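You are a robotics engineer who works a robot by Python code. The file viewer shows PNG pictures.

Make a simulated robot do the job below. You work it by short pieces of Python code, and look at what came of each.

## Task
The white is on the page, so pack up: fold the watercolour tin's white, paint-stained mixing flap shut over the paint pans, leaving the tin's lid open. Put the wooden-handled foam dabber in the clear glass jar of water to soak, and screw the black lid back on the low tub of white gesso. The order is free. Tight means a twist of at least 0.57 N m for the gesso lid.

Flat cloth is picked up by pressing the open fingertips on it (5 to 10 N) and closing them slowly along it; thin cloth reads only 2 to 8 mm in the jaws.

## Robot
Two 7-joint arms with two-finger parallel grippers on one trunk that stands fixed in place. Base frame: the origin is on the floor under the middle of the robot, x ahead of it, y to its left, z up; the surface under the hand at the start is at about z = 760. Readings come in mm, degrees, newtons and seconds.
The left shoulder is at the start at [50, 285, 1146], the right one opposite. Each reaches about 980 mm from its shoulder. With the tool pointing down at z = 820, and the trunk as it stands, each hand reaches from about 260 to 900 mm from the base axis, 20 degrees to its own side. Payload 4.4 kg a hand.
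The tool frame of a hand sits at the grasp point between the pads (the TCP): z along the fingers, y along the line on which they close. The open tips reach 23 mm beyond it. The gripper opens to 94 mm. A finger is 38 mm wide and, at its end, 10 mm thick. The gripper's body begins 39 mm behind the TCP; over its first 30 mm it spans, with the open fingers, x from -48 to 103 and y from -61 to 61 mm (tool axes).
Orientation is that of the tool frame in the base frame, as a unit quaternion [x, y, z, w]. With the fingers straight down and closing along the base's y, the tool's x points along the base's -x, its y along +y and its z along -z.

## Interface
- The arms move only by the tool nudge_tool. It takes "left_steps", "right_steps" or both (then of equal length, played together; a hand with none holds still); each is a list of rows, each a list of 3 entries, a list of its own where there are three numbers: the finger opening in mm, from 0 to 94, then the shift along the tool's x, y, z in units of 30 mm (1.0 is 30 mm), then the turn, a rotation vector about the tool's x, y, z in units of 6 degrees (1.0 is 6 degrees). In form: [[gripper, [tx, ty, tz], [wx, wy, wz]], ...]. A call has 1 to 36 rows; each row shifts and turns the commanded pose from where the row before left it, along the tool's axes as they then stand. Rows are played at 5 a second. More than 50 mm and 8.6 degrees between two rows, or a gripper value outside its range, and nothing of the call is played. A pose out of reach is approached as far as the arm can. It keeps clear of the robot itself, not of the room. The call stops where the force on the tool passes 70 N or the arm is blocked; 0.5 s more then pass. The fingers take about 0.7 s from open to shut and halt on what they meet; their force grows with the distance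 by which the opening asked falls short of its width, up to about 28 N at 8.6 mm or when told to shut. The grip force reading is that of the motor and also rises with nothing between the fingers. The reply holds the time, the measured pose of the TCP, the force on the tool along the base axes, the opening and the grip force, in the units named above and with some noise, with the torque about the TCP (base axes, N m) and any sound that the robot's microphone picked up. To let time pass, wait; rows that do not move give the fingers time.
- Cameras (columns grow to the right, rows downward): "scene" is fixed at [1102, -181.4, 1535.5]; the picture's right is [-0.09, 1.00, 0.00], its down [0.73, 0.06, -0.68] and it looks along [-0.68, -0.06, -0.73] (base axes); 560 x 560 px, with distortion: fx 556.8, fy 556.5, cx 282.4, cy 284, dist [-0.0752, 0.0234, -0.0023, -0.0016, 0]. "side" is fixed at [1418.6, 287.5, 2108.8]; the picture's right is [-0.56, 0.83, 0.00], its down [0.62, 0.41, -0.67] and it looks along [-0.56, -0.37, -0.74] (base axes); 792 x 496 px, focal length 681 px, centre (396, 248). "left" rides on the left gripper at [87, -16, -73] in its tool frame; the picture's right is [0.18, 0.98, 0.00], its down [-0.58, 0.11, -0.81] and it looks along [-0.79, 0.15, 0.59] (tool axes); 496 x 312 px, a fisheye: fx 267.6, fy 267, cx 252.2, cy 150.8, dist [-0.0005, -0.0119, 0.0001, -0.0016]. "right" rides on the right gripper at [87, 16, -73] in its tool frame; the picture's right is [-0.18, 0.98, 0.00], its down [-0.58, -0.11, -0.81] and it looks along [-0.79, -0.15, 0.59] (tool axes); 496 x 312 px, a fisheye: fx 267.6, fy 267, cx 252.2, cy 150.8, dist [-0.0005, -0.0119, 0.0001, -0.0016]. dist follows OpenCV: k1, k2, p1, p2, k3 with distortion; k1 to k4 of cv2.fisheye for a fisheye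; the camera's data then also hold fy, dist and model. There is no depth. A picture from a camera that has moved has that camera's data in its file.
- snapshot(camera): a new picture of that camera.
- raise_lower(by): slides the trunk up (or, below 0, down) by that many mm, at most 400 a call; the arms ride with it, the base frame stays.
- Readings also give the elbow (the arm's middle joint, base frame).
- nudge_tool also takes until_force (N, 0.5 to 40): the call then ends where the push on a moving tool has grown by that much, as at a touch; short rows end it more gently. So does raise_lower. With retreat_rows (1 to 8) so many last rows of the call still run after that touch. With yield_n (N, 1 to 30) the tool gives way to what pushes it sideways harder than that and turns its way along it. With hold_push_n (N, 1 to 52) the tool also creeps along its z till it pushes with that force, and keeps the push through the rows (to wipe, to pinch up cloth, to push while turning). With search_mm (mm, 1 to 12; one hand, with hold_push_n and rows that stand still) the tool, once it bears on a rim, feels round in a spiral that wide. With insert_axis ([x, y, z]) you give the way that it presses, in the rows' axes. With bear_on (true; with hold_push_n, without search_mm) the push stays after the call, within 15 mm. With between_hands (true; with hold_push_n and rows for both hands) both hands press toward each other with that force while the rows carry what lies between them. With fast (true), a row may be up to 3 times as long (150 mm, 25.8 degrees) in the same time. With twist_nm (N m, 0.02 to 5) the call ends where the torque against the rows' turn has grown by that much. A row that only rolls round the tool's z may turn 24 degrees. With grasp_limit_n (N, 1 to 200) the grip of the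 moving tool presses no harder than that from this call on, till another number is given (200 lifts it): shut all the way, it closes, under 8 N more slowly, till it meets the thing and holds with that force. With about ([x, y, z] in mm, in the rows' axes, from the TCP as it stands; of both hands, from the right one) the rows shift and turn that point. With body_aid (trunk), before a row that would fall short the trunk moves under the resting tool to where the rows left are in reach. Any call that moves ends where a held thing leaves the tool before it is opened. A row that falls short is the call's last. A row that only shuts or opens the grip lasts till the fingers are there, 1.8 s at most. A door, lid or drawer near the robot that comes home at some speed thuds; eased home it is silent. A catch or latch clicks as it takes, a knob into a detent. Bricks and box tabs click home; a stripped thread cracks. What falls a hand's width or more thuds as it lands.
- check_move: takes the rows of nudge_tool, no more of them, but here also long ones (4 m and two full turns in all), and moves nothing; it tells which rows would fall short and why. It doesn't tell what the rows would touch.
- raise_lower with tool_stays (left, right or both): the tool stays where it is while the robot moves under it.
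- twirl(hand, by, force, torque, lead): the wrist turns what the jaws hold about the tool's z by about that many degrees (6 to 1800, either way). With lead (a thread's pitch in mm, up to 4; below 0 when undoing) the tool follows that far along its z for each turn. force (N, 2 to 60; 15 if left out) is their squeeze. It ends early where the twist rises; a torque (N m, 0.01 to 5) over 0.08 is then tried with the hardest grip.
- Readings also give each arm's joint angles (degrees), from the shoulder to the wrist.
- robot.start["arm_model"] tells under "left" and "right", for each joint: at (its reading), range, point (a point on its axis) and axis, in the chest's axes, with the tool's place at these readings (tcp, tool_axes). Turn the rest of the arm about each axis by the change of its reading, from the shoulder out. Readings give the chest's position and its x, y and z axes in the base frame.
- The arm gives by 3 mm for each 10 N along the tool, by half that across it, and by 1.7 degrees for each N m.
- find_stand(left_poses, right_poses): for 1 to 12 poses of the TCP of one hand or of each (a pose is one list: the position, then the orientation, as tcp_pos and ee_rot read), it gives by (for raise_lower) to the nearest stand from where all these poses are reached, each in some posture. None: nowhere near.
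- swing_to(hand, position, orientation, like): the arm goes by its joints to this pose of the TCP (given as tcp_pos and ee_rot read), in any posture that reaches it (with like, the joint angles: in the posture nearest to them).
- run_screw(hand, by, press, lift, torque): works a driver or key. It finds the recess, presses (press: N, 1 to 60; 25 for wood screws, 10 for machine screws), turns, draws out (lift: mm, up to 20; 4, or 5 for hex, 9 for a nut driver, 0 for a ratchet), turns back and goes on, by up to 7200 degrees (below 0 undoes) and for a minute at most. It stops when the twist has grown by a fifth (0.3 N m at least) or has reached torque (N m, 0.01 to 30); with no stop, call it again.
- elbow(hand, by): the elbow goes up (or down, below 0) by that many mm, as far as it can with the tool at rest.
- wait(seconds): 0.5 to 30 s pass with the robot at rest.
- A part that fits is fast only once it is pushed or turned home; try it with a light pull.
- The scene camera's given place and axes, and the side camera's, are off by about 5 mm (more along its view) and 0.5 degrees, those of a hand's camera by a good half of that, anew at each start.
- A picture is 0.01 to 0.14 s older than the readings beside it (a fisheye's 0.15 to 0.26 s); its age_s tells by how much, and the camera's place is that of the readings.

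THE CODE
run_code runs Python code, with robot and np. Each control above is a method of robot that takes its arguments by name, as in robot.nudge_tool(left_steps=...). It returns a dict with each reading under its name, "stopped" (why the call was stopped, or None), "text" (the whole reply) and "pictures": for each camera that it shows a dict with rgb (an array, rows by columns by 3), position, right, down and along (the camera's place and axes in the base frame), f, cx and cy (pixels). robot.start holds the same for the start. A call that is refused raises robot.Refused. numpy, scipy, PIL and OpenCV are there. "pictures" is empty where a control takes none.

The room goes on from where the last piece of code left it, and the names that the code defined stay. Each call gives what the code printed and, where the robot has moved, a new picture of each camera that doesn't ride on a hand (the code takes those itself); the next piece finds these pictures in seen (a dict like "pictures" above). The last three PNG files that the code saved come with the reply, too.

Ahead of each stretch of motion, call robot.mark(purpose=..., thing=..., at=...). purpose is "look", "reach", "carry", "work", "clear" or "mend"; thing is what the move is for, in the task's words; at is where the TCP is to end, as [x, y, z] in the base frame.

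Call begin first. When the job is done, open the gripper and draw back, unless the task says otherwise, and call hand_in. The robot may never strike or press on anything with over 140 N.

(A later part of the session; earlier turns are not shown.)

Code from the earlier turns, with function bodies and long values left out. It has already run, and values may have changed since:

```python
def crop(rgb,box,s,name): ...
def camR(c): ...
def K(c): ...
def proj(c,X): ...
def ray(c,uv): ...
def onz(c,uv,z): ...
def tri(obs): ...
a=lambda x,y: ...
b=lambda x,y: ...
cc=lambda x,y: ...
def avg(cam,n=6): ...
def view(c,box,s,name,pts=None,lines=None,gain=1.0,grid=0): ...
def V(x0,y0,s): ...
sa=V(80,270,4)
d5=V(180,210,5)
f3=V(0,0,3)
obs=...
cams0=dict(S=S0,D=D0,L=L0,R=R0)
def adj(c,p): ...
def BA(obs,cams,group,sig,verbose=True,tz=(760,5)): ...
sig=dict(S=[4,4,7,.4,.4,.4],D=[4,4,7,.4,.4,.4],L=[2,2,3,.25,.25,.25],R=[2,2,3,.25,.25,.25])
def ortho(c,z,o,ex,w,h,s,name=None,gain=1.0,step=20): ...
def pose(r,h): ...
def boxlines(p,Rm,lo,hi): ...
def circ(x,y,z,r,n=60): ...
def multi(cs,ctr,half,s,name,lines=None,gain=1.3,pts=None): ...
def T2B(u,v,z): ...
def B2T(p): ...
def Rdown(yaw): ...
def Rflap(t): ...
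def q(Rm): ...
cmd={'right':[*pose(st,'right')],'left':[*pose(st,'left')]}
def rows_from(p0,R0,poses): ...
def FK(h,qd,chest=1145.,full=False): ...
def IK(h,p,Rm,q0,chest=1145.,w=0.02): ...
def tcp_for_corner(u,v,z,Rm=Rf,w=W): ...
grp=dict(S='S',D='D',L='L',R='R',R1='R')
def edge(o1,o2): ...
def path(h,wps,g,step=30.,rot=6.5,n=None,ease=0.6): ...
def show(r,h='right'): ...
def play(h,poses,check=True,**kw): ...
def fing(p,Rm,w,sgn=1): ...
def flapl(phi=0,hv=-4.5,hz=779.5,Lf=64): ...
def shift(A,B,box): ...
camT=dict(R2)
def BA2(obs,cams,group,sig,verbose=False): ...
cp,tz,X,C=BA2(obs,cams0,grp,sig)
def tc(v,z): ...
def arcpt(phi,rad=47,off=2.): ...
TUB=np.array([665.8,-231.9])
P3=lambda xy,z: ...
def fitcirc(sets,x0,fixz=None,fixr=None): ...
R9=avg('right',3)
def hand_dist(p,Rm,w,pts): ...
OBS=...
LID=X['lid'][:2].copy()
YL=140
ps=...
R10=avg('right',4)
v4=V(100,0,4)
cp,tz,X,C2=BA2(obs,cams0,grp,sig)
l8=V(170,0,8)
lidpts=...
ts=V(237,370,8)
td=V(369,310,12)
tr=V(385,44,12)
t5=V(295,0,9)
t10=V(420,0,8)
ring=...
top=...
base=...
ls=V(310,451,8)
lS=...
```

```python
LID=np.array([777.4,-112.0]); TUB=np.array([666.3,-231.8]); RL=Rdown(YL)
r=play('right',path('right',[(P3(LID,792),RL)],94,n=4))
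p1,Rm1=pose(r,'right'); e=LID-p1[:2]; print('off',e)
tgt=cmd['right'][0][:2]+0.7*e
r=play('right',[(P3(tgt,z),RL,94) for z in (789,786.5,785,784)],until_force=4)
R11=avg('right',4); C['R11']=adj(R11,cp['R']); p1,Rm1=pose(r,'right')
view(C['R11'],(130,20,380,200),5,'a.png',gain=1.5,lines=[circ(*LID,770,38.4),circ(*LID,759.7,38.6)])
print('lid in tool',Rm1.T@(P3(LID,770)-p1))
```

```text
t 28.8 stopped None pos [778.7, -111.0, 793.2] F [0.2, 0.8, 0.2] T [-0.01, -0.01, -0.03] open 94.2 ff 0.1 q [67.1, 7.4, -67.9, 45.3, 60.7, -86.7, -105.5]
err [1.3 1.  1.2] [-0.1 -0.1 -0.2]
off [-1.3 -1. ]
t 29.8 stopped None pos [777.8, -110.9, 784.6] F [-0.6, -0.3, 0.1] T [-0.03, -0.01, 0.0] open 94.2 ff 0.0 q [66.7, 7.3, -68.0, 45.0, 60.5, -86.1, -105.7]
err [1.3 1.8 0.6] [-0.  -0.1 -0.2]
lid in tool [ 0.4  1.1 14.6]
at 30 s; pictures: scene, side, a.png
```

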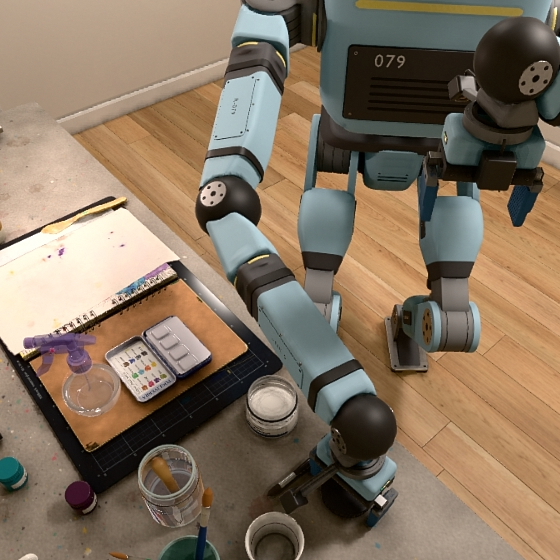

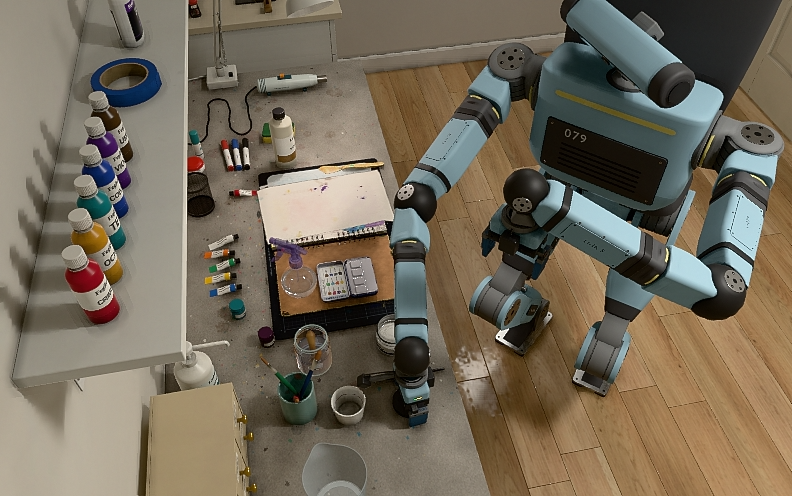

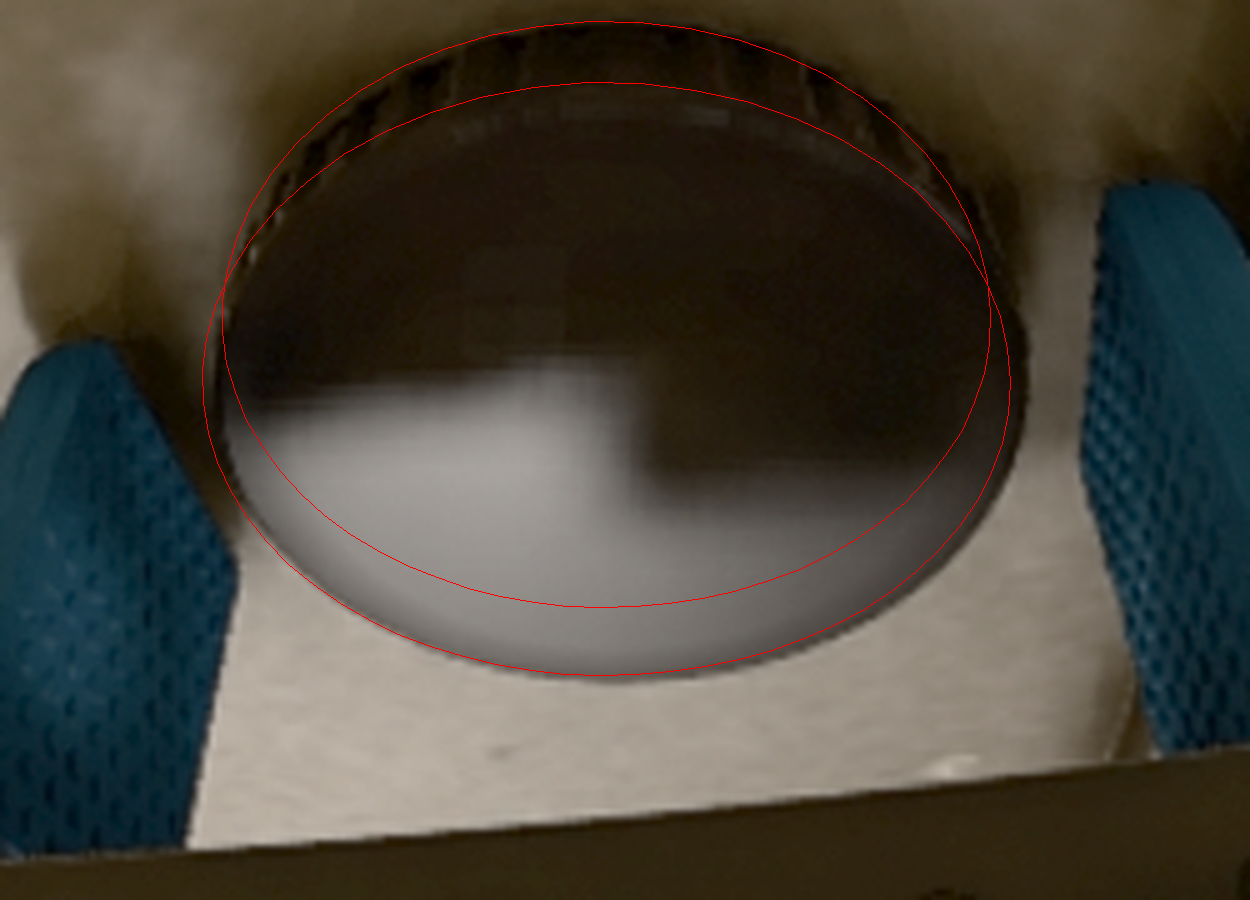

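```python
p=cmd['right'][0]+RL@np.array([-0.2,1.8,0.4])
r=play('right',[(p,RL,84),(p,RL,0),(p,RL,0),(p,RL,0)],check=False,grasp_limit_n=200)
R12=avg('right',4); p1,Rm1=pose(r,'right')
ct=adj(camT,cp['R']); ct['rgb']=R12['rgb']
view(ct,(130,20,380,200),5,'a.png',gain=1.5,lines=[circ(0,0,14,38.4),circ(0,0,24.3,38.6)])
```

```text
t 30.9 stopped None pos [776.6, -114.4, 784.0] F [-0.3, 0.2, 0.1] T [-0.03, -0.01, -0.03] open 76.6 ff 27.8 q [66.4, 7.7, -67.9, 45.6, 60.5, -86.1, -105.6]
err [ 1.4 -0.4  0.4] [-0.  -0.1 -0.1]
at 31 s; pictures: scene, side, a.png
```

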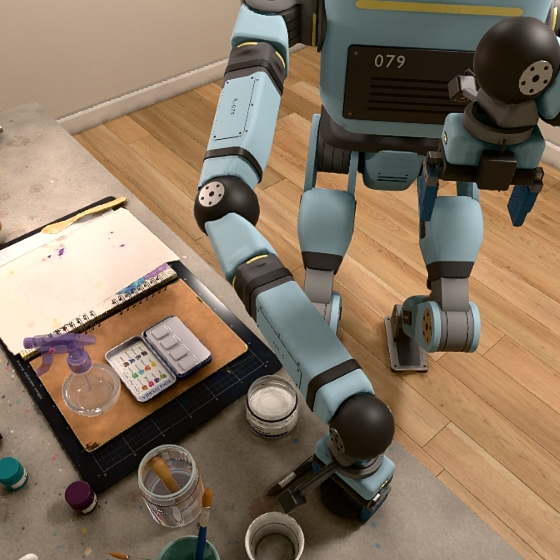

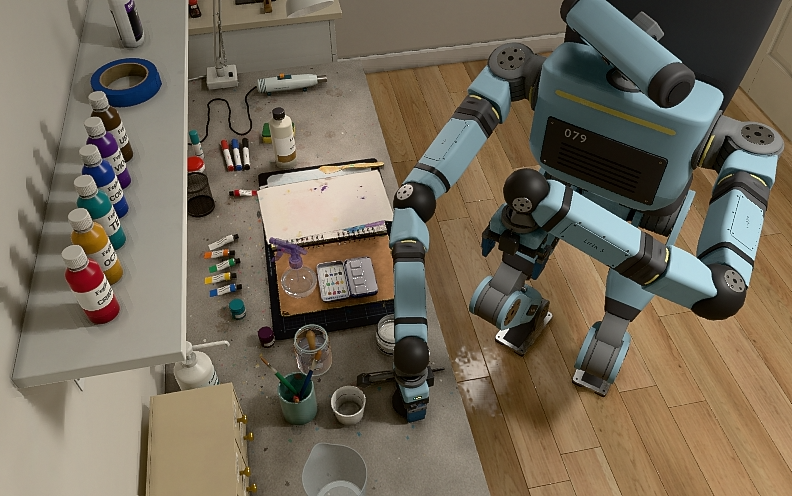

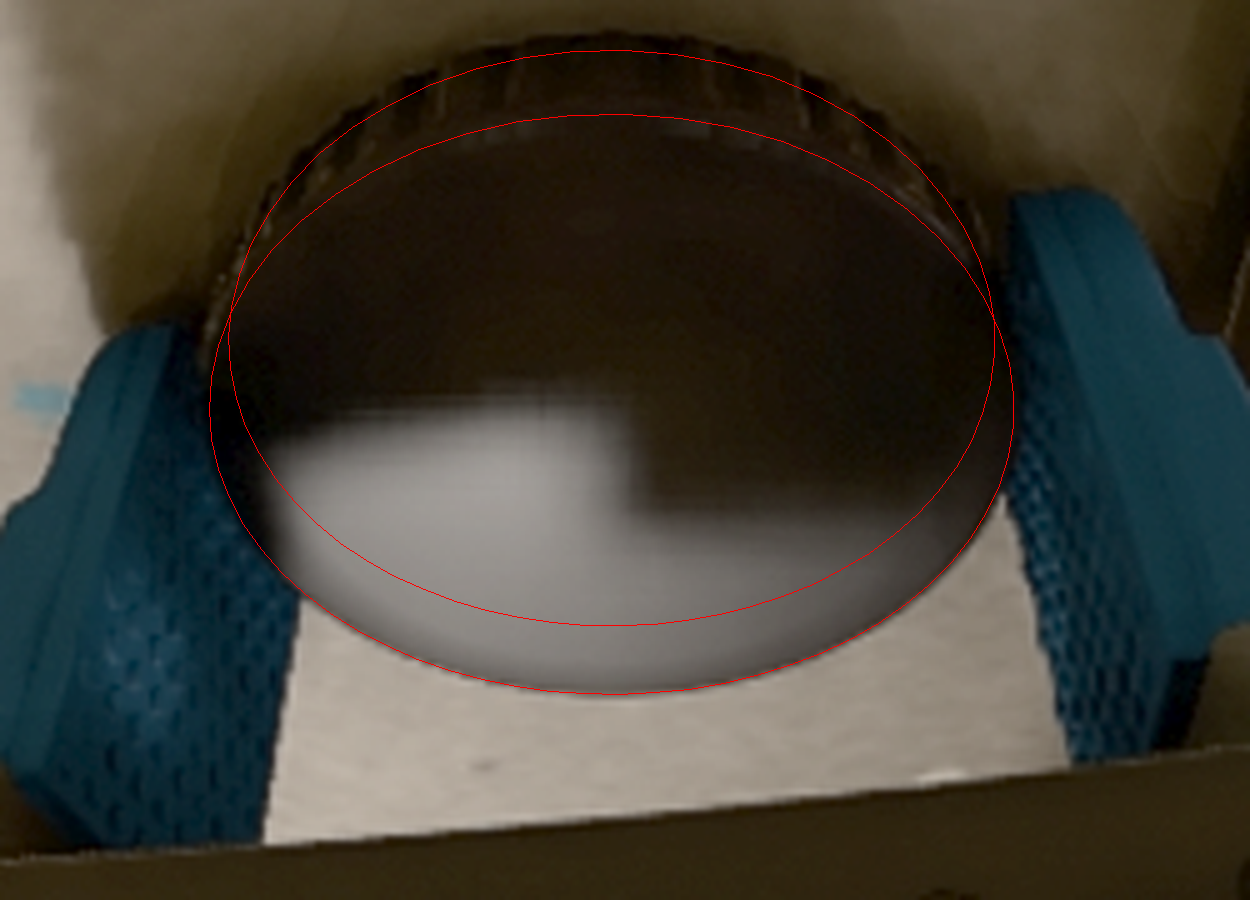

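```python
YT=205; RT=Rdown(YT); L0p=cmd['right'][0].copy()
ps=path('right',[(P3(L0p[:2]+[-3,-3],815),Rdown(148)),(P3(L0p[:2]+(TUB-L0p[:2])*0.35,862),Rdown(168)),(P3(L0p[:2]+(TUB-L0p[:2])*0.75,869),Rdown(190)),(P3(TUB,859),RT)],0,step=26,rot=6.5,ease=0.55)
for p,Rm,g in ps: print(p,round(np.linalg.norm(p[:2]-TUB)),round(p[2]-24.3),round(hand_dist(p,Rm,77,OBS)))
robot.mark(purpose='carry',thing='the black lid onto the gesso tub',at=P3(TUB,845).tolist())
r=play('right',ps); print([l for l in r['text'].split('\n') if 'allow' in l])
R13=avg('right',5); C['R13']=adj(R13,cp['R']); p1,Rm1=pose(r,'right')
view(C['R13'],(130,0,380,180),5,'a.png',gain=1.3,lines=[circ(*TUB,810.9,37.3),circ(*TUB,762,38.6),circ(*TUB,823.8,34.9)])
view(C['R13'],(130,0,380,180),5,'b.png',gain=1.3)
Sn=avg('scene',3); view(adj(Sn,cp['S']),(210,320,340,450),7,'c.png',gain=1.2)
```

```text
[ 774.7 -114.4  795.9] 160 772 44
[ 772.9 -116.3  811. ] 157 787 59
[ 768.8 -120.5  826. ] 151 802 57
[ 759.7 -130.4  842.2] 138 818 43
[ 747.2 -144.2  856. ] 119 832 29
[ 734.6 -157.9  862.7] 101 838 23
[ 722.1 -171.4  865.8] 82 842 24
[ 709.4 -185.2  867.9] 63 844 26
[ 697.5 -198.   868.9] 46 845 27
[ 687.1 -209.3  868.3] 31 844 26
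[ 678.3 -218.8  865.5] 18 841 23
[ 671.3 -226.4  861.9] 7 838 20
[ 666.3 -231.8  859. ] 0 835 17
t 33.8 stopped None pos [667.6, -230.9, 858.3] F [1.0, 0.0, -0.7] T [0.02, 0.03, -0.02] open 76.6 ff 27.6 q [66.5, 34.8, -71.4, 85.2, 70.5, -92.8, -158.0]
err [ 1.3  0.9 -0.7] [ 0.  -0.1 -0.3]
["right joints allow a turn about the tool's z of: [340.0, -10.0]"]
at 34 s; pictures: scene, side, a.png, b.png, c.png
```

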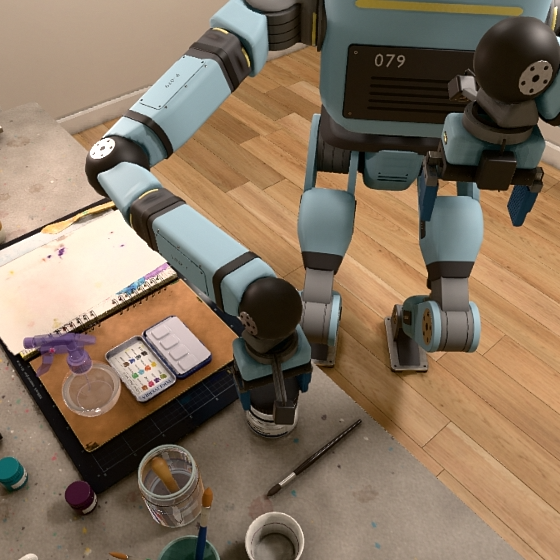

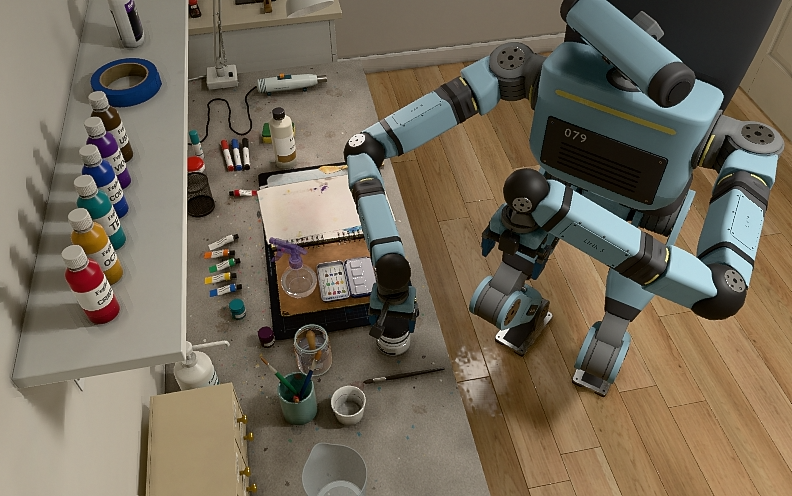

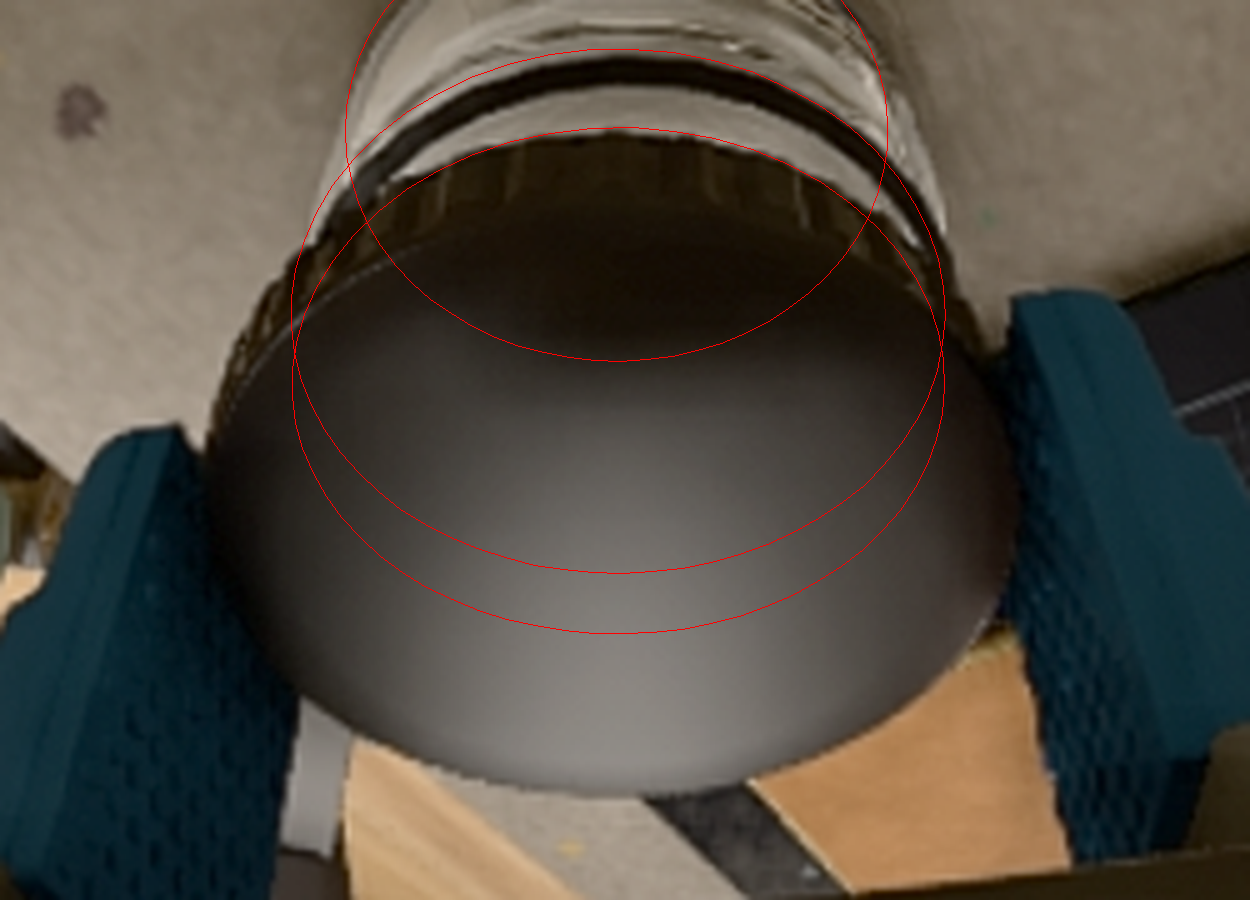

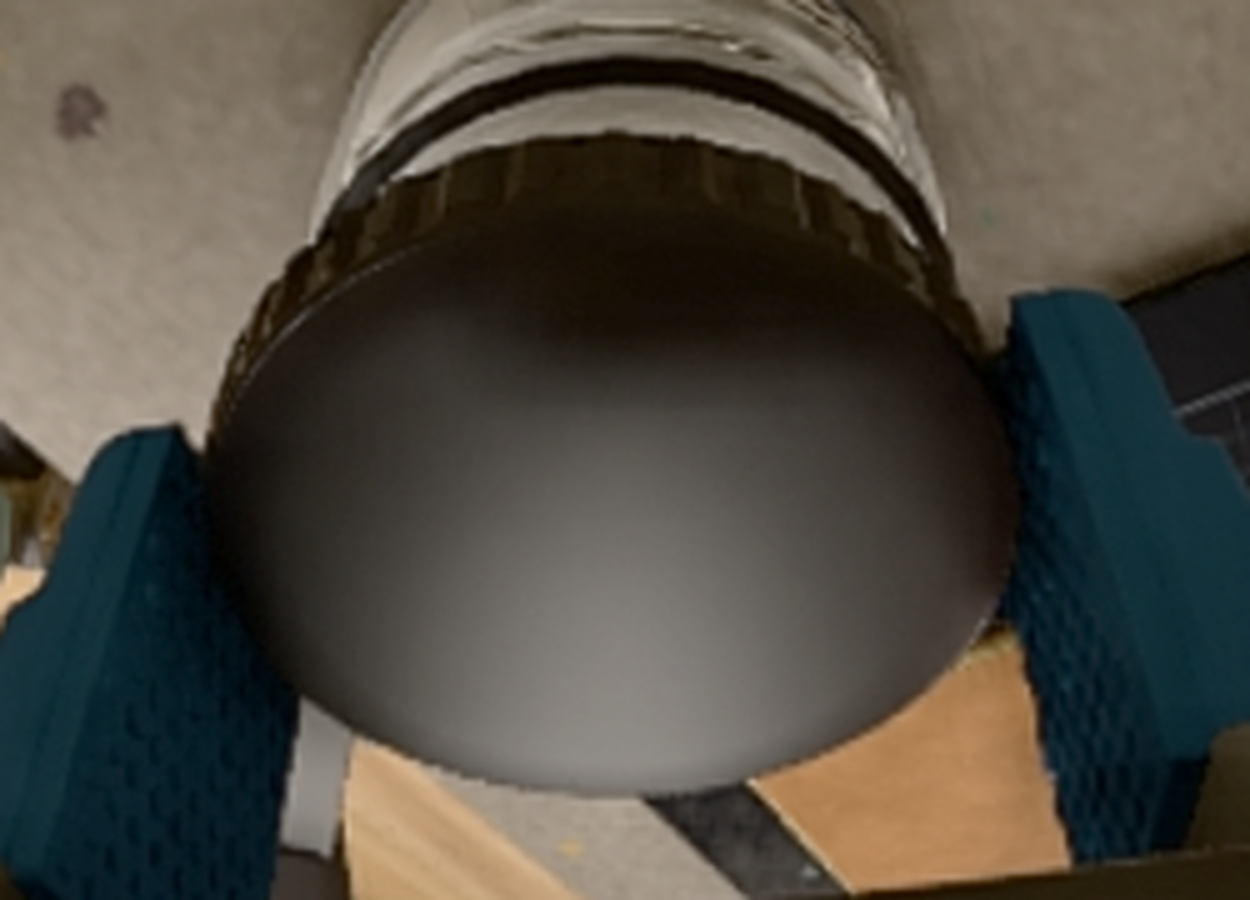

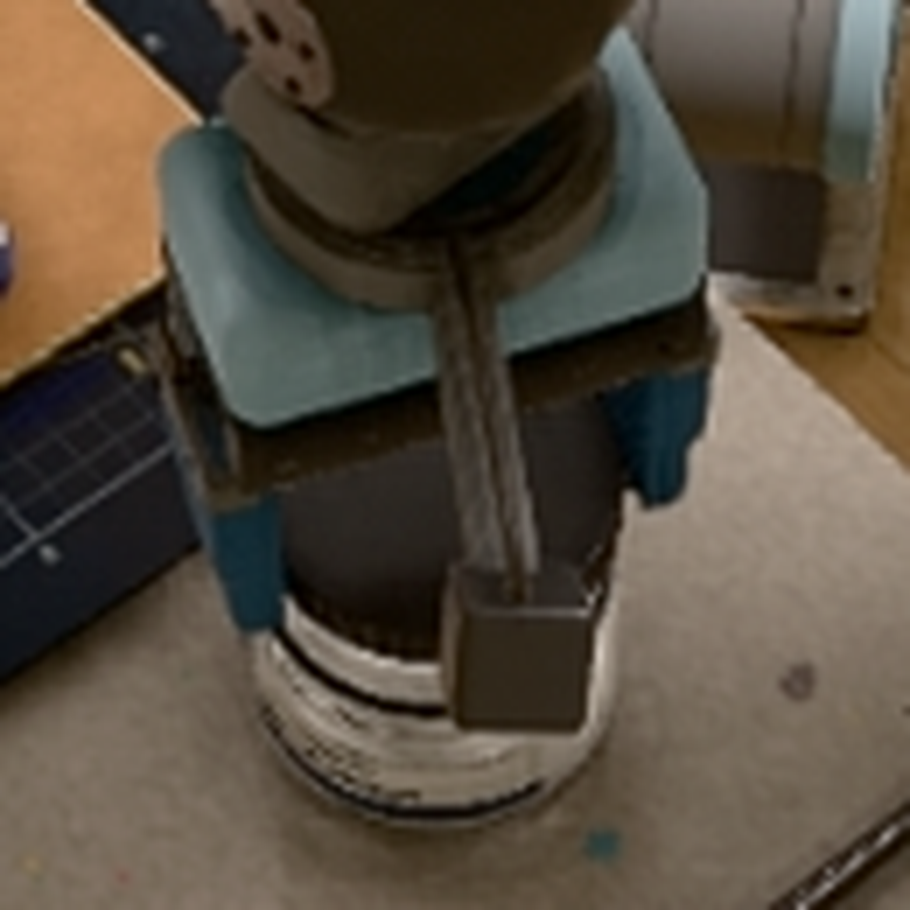

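```python
u5=V(130,0,5)
for k,u in {'t_spot5':u5(80,112),'t_spot9':u5(988,216),'m_20':u5(812,872)}.items(): print(k,proj(C['R13'],X[k])[0]-u)
cams0['R13']=R13; grp['R13']='R'
obs['t_spot5']['R13']=u5(80,112); obs['t_spot9']['R13']=u5(988,216); obs['m_20']['R13']=u5(812,872)
obs['t_y2']=dict(S=sa(739,220),D=d5(1217,383),R13=u5(571,848))
cp,tz,X,C2=BA2(obs,cams0,grp,sig); C.update(C2)
for k in ['t_spot5','t_spot9','m_20','t_y2']: print(k,X[k],proj(C['R13'],X[k])[0]-obs[k]['R13'])
rp=[u5(*u) for u in [(345,212),(390,160),(450,115),(520,85),(600,70),(680,74),(750,95),(820,130),(880,180),(925,235)]]
ring2=[(C[k],us) for k,(c_,us) in zip(['S','D','R','R5','R10'],ring)]+[(C['R13'],rp)]
fr,e_=fitcirc(ring2,[666,-231.3,812,38]); print('ring all',fr,e_)
ct=adj(camT,cp['R'])
lp=[u5(*u) for u in [(300,694),(380,750),(480,785),(600,797),(720,788),(830,757),(920,700),(985,622),(1016,520),(900,290),(380,265),(290,330),(225,415)]]
for z in (13,14,15): print('lid top in tool',z,fitcirc([(ct,lp)],[0,0,z,38.4],fixz=z))
lb=[u5(*u) for u in [(270,285),(330,222),(400,182),(470,155),(540,138),(620,132),(700,142),(780,163),(850,200),(915,250),(970,320)]]
print('lid bottom in tool',fitcirc([(ct,lb)],[0,0,24.3,39],fixz=24.3,fixr=39.2))
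zt=p1[2]-fr[2]; print('ring in tool',zt,fitcirc([(ct,rp)],[0,0,zt,37.3],fixz=zt,fixr=fr[3]),fitcirc([(ct,rp)],[0,0,zt,37.3],fixz=zt))
print('predicted',Rm1.T@(fr[:3]-p1))
```

```text
t_spot5 [-3.4 -3.9]
t_spot9 [-115.9   79. ]
m_20 [-22.3 -21.2]
cost 1386.8294773597052 table,halfwidth,len,dy [759.9  18.9  23.4   1.1] {'D': [-1.23, 0.24, -3.1, -0.05, 0.21, -0.14], 'L': [-0.33, 1.63, -1.33, 0.35, -0.09, 0.06], 'R': [-0.04, 0.57, -2.13, 0.12, 0.02, 0.03], 'S': [-1.04, 3.67, -5.03, -0.14, -0.34, 0.07]} [[-0.0, 0.2, 0.03, 0.11, -0.06, 0.16], [-1.95, -0.91, -0.12, -0.09, 0.01, 0.06], [0.73, 1.36, 0.56, 0.06, 0.02, 0.01], [-0.16, -0.23, -0.7, 0.0, -0.09, -0.06], [0.11, 0.27, 0.04, 0.04, 0.01, -0.01], [0.01, -0.61, -0.19, -0.13, -0.02, 0.04], [-0.92, -0.82, 0.02, -0.03, 0.87, -0.07]]
finger res [[-0.6, -0.2], [0.6, -0.0], [0.6, 0.3], [-0.5, 1.1], [0.6, -0.1], [-0.0, -0.5]]
t_spot5 [ 659.4 -150.2  760.1] [ 0.6 -0.5]
t_spot9 [ 559.6 -218.2  759.7] [-109.7   80. ]
m_20 [ 528.6 -286.8  767. ] [-16.2 -17.7]
t_y2 [ 482.9 -262.   759.9] [1.2 0.4]
ring all [ 664.8 -231.1  810.    36.7] 0.93
lid top in tool 13 (array([ 1. ,  0.2, 13. , 38.5]), 0.54)
lid top in tool 14 (array([ 0.,  0., 14., 39.]), 0.54)
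lid top in tool 15 (array([-1. , -0.2, 15. , 39.4]), 0.54)
lid bottom in tool (array([ 1.2, -0.1, 24.3, 39. ]), 0.24)
ring in tool 48.33323951157388 (array([-1.8,  1.2, 48.3, 37.3]), 0.54) (array([-1.1,  1.3, 48.3, 36.1]), 0.49)
predicted [-2.8 -1.  48.3]
at 34 s; pictures: none, as the robot has not moved
```

```python
del obs['t_spot9']['R13']; del obs['m_20']['R13']
cp,tz,X,C2=BA2(obs,cams0,grp,sig); C.update(C2)
ring2=[(C[k],us) for k,(c_,us) in zip(['S','D','R','R5','R10'],ring)]+[(C['R13'],rp)]
fr,e_=fitcirc(ring2,[666,-231.3,812,38]); print('ring all',fr,e_)
want=p1+Rm1@np.array([-2.3,1.0,0]); print('want',want)
tgt=cmd['right'][0]+RT@np.array([-1.9,0.8,0])
r=play('right',[(P3(tgt,856),RT,0),(P3(tgt,853.5),RT,0),(P3(tgt,852),RT,0)])
R14=avg('right',4); p1,Rm1=pose(r,'right'); ct=adj(camT,cp['R']); ct['rgb']=R14['rgb']
print('want-now',want[:2]-p1[:2])
view(ct,(130,0,380,120),6,'a.png',gain=1.3,lines=[circ(0.8,0,p1[2]-810.9,37.3),circ(0.8,0,24.3,39.2),circ(0.8,0,p1[2]-762,38.6)])
```

```text
cost 89.80037646900476 table,halfwidth,len,dy [760.4  19.   23.4   1.3] {'D': [-0.92, -0.56, -1.79, -0.03, 0.21, -0.2], 'L': [-0.53, 1.73, -1.48, 0.37, -0.04, 0.03], 'R': [-0.01, 0.79, -3.01, 0.12, 0.04, 0.01], 'S': [-1.36, 2.55, -4.43, -0.08, -0.36, 0.02]} [[-0.04, 0.06, 0.13, 0.1, -0.01, 0.14], [-1.95, -0.82, -0.36, -0.08, -0.01, 0.03], [0.87, 1.23, 0.52, 0.06, 0.01, 0.03], [-0.14, -0.29, -0.36, 0.0, -0.06, -0.07], [0.3, 0.24, 0.36, 0.05, -0.01, -0.02], [-0.09, -0.64, -0.14, -0.13, 0.01, 0.05], [-0.67, -0.48, -0.68, -0.03, 0.22, -0.06]]
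finger res [[-0.5, -0.2], [0.7, -0.0], [0.5, 0.3], [-0.4, 1.1], [0.5, -0.1], [-0.1, -0.4]]
ring all [ 665.4 -232.1  811.1   37. ] 0.51
want [ 665.9 -232.8  858.3]
t 34.8 stopped None pos [665.6, -232.5, 852.1] F [0.7, -0.2, -0.1] T [0.01, 0.01, -0.02] open 76.6 ff 27.9 q [66.0, 34.9, -71.5, 85.1, 70.2, -92.3, -158.1]
err [0.7 0.8 0.1] [ 0.   0.  -0.4]
want-now [ 0.3 -0.3]
at 35 s; pictures: scene, side, a.png
```

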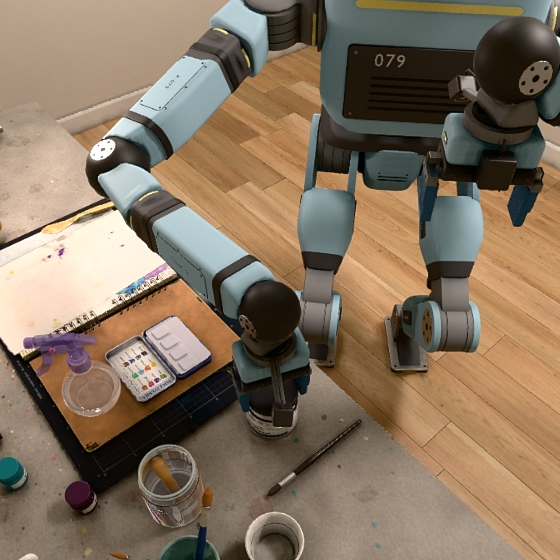

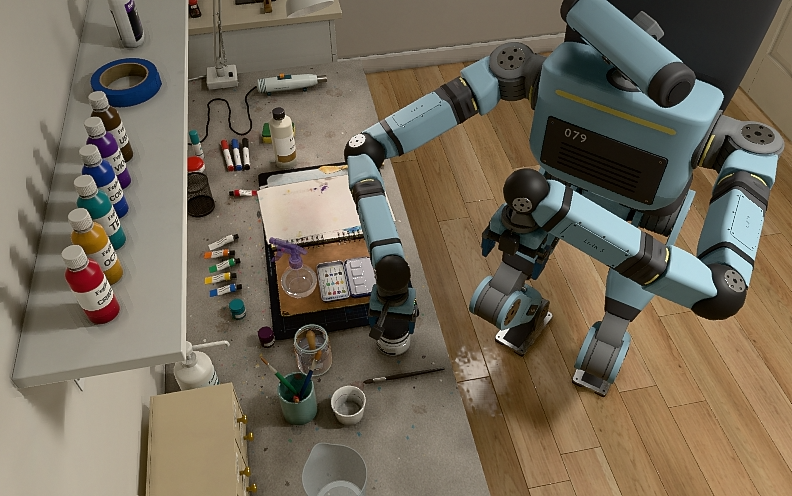

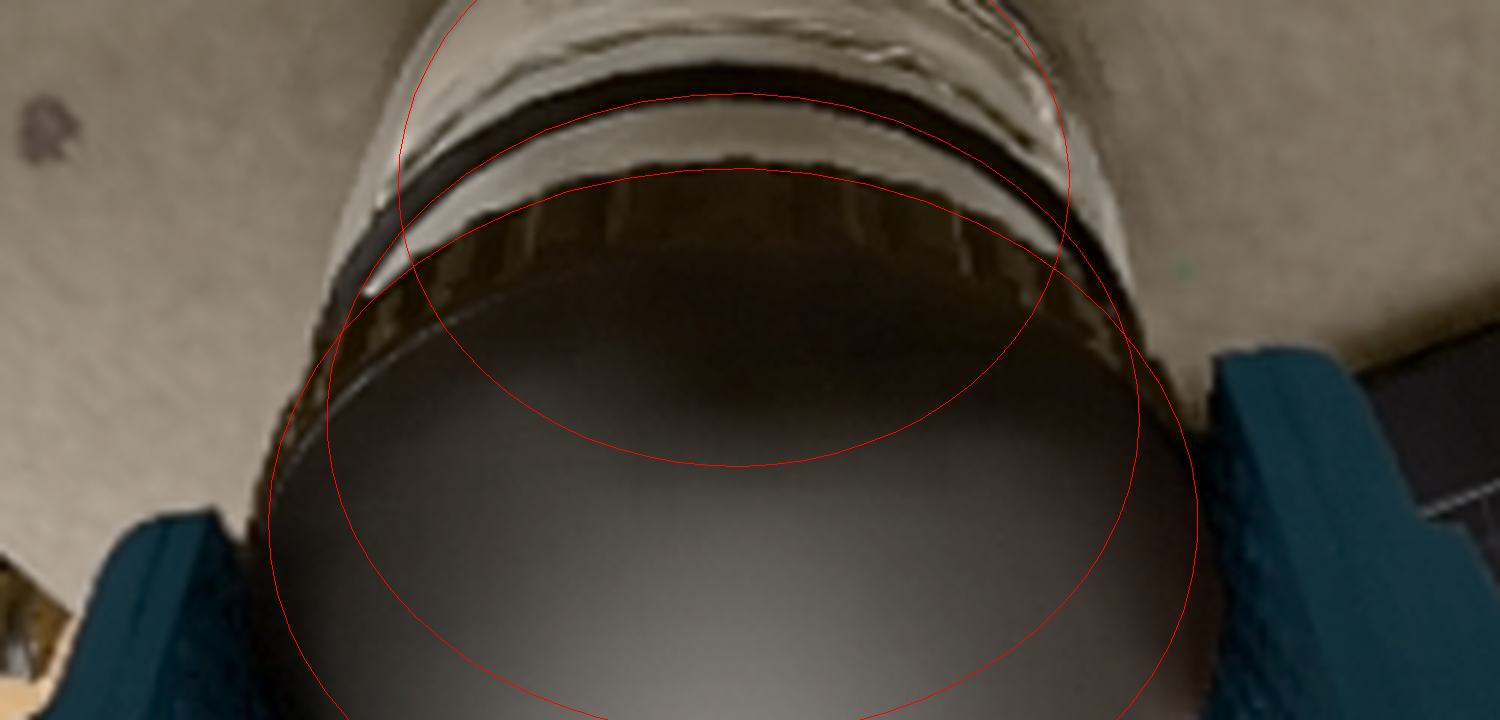

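```python
tgt=cmd['right'][0].copy()
r=play('right',[(P3(tgt,z),RT,0) for z in np.arange(850,835,-1.5)],until_force=6); print(r['text'][-700:])
R15=avg('right',4); p1,Rm1=pose(r,'right'); ct=adj(camT,cp['R']); ct['rgb']=R15['rgb']
view(ct,(130,0,380,170),6,'a.png',gain=1.4,lines=[circ(1.5,0,p1[2]-810.9,37.3),circ(1.5,0,24.3,39.2),circ(1.5,0,14,38.4)])
Sn=avg('scene',3); view(adj(Sn,cp['S']),(225,350,325,450),9,'b.png',gain=1.3)
```

```text
t 37.4 stopped stopped in row 10 (right hand): the force on the tool changed by as much as was asked; the commanded pose now lies on the row's line, as far along as the tool got pos [665.0, -234.6, 841.8] F [0.0, -0.4, 0.2] T [0.07, -0.02, 0.03] open 76.6 ff 28.4 q [65.3, 34.8, -71.7, 84.7, 69.6, -91.4, -158.3]
err [0. 0. 0.] [0. 0. 0.]
, 334.1, 1143.0]
right_tcp_pos: [665.0, -234.6, 841.8]
right_ee_rot: [0.977, 0.213, 0.001, 0.0]
right_wrist_force: [0.0, -0.4, 0.2]
right_torque: [0.07, -0.02, 0.03]
right_opening: 76.6
right_finger_force: 28.4
right_joint angles: [65.3, 34.8, -71.7, 84.7, 69.6, -91.4, -158.3]
right_elbow: [375.8, -507.9, 999.0]
right joints allow a turn about the tool's z of: [350.0, -10.0]
trunk travel left (down, up): [-223.0, 340.0]
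chest position: [0.1, -0.8, 1144.1]
chest axes: [[1.0, 0.0, 0.0002], [0.0, 1.0, -0.0001], [-0.0002, 0.0001, 1.0]]
stopped in row 10 (right hand): the force on the tool changed by as much as was asked; the commanded pose now lies on the row's line, as far along as the tool got
at 37 s; pictures: scene, side, a.png, b.png
```

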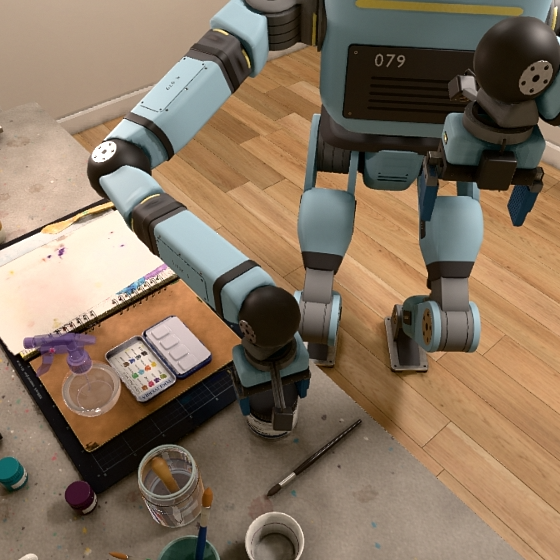

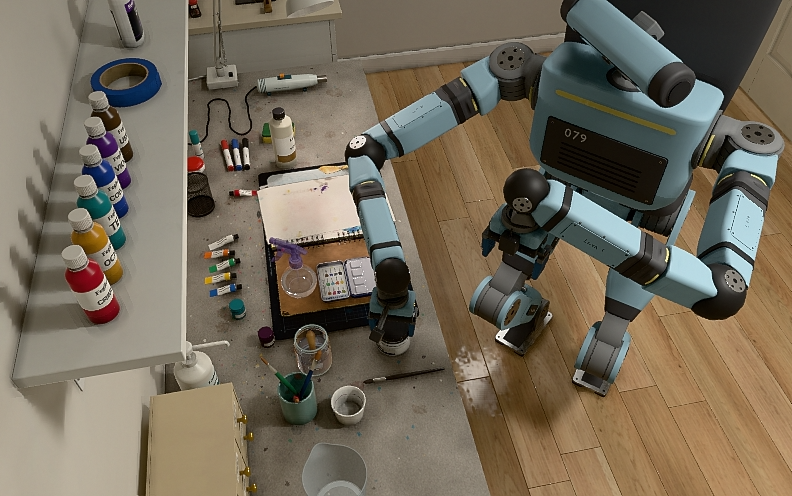

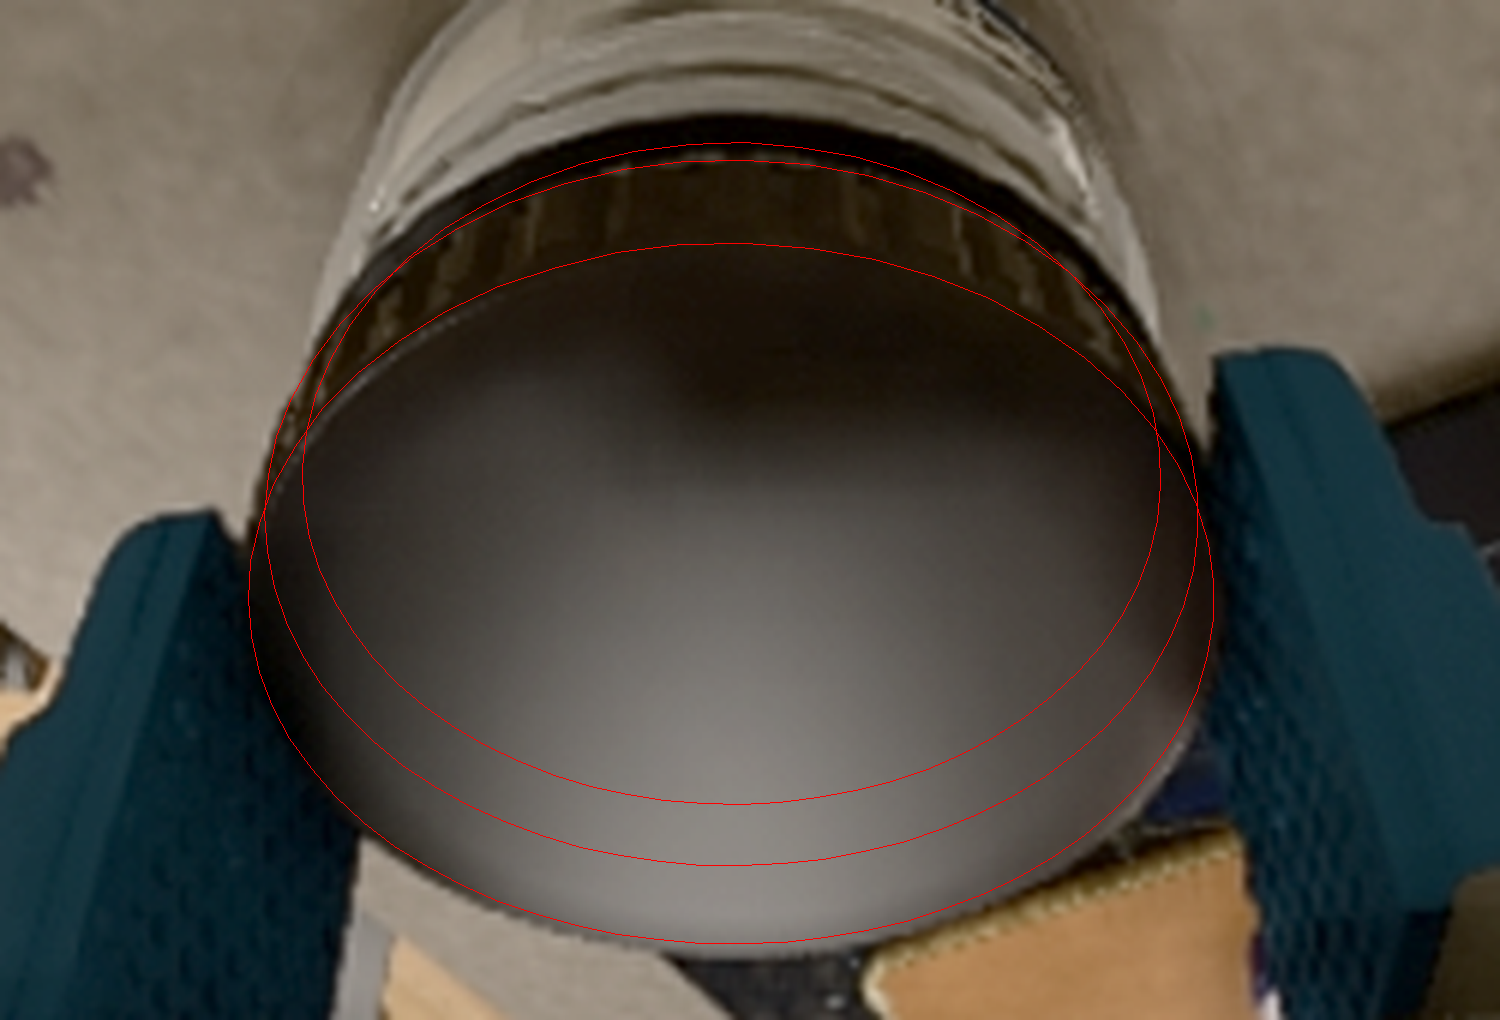

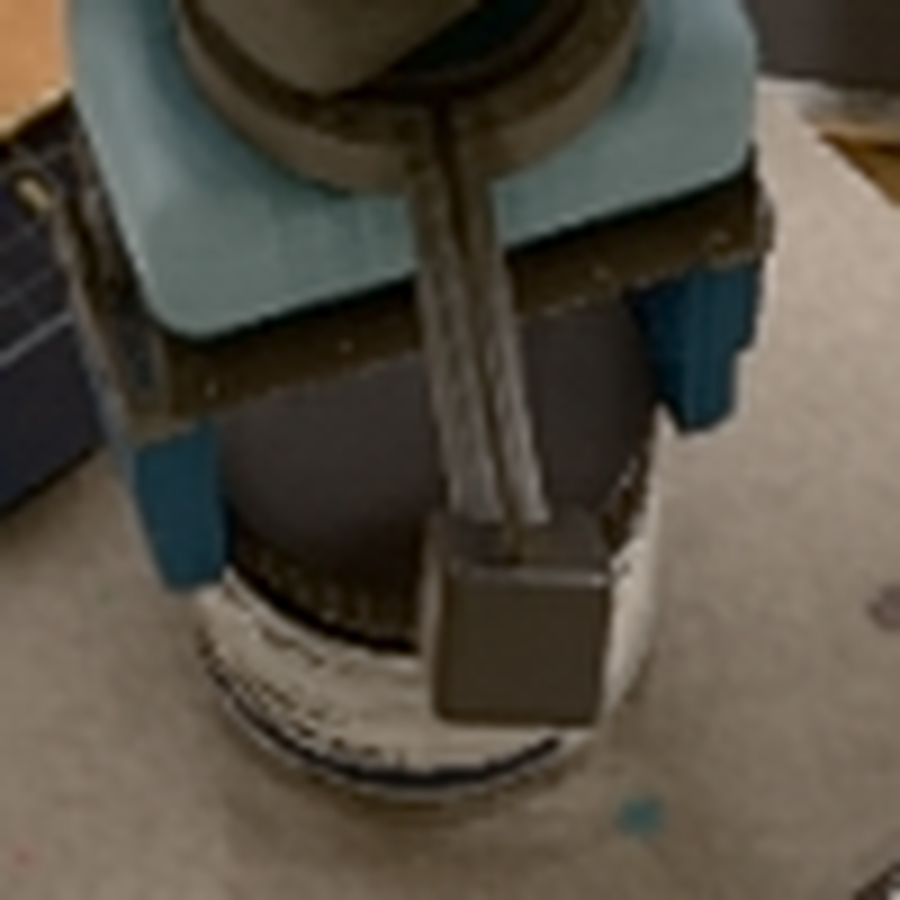

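```python
def yaw_of(r): 
    Rm=pose(r,'right')[1]; return np.degrees(np.arctan2(-Rm[1,0],-Rm[0,0]))
robot.mark(purpose='work',thing='screw the black lid onto the gesso tub',at=[665.5,-233.5,838])
rows=[[0,[0,0,0],[0,0,w_]] for w_ in [0,1,2]+[2.4]*10+[2,1]]
try:
    r=robot.nudge_tool(right_steps=rows,hold_push_n=15,twist_nm=0.22,about=[0.8,0,0])
except robot.Refused as ex:
    print('refused',ex); r=robot.nudge_tool(right_steps=rows,hold_push_n=15,twist_nm=0.22)
show(r); print('yaw',yaw_of(r)); print(r['text'][-500:])
R16=avg('right',3); p1,Rm1=pose(r,'right'); ct=adj(camT,cp['R']); ct['rgb']=R16['rgb']
view(ct,(130,0,380,170),6,'a.png',gain=1.4,lines=[circ(1.5,0,24.3,39.2),circ(1.5,0,14,38.4)])
Sn2=avg('scene',3); view(adj(Sn2,cp['S']),(225,350,325,450),9,'b.png',gain=1.3)
```

```text
t 40.9 stopped None pos [666.4, -232.5, 839.1] F [0.5, -0.7, 13.2] T [0.02, 0.18, 0.07] open 76.6 ff 27.9 q [50.7, 27.2, -47.6, 84.0, 52.3, -104.3, 13.5]
yaw 25.070070986288687
, -232.5, 839.1]
right_ee_rot: [-0.217, 0.976, 0.0, 0.001]
right_wrist_force: [0.5, -0.7, 13.2]
right_torque: [0.02, 0.18, 0.07]
right_opening: 76.6
right_finger_force: 27.9
right_joint angles: [50.7, 27.2, -47.6, 84.0, 52.3, -104.3, 13.5]
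right_elbow: [354.8, -464.5, 915.1]
right joints allow a turn about the tool's z of: [170.0, -190.0]
trunk travel left (down, up): [-223.0, 340.0]
chest position: [-0.9, 0.7, 1144.5]
chest axes: [[1.0, 0.0, 0.0015], [0.0, 1.0, -0.0005], [-0.0015, 0.0005, 1.0]]
at 41 s; pictures: scene, side, a.png, b.png
```

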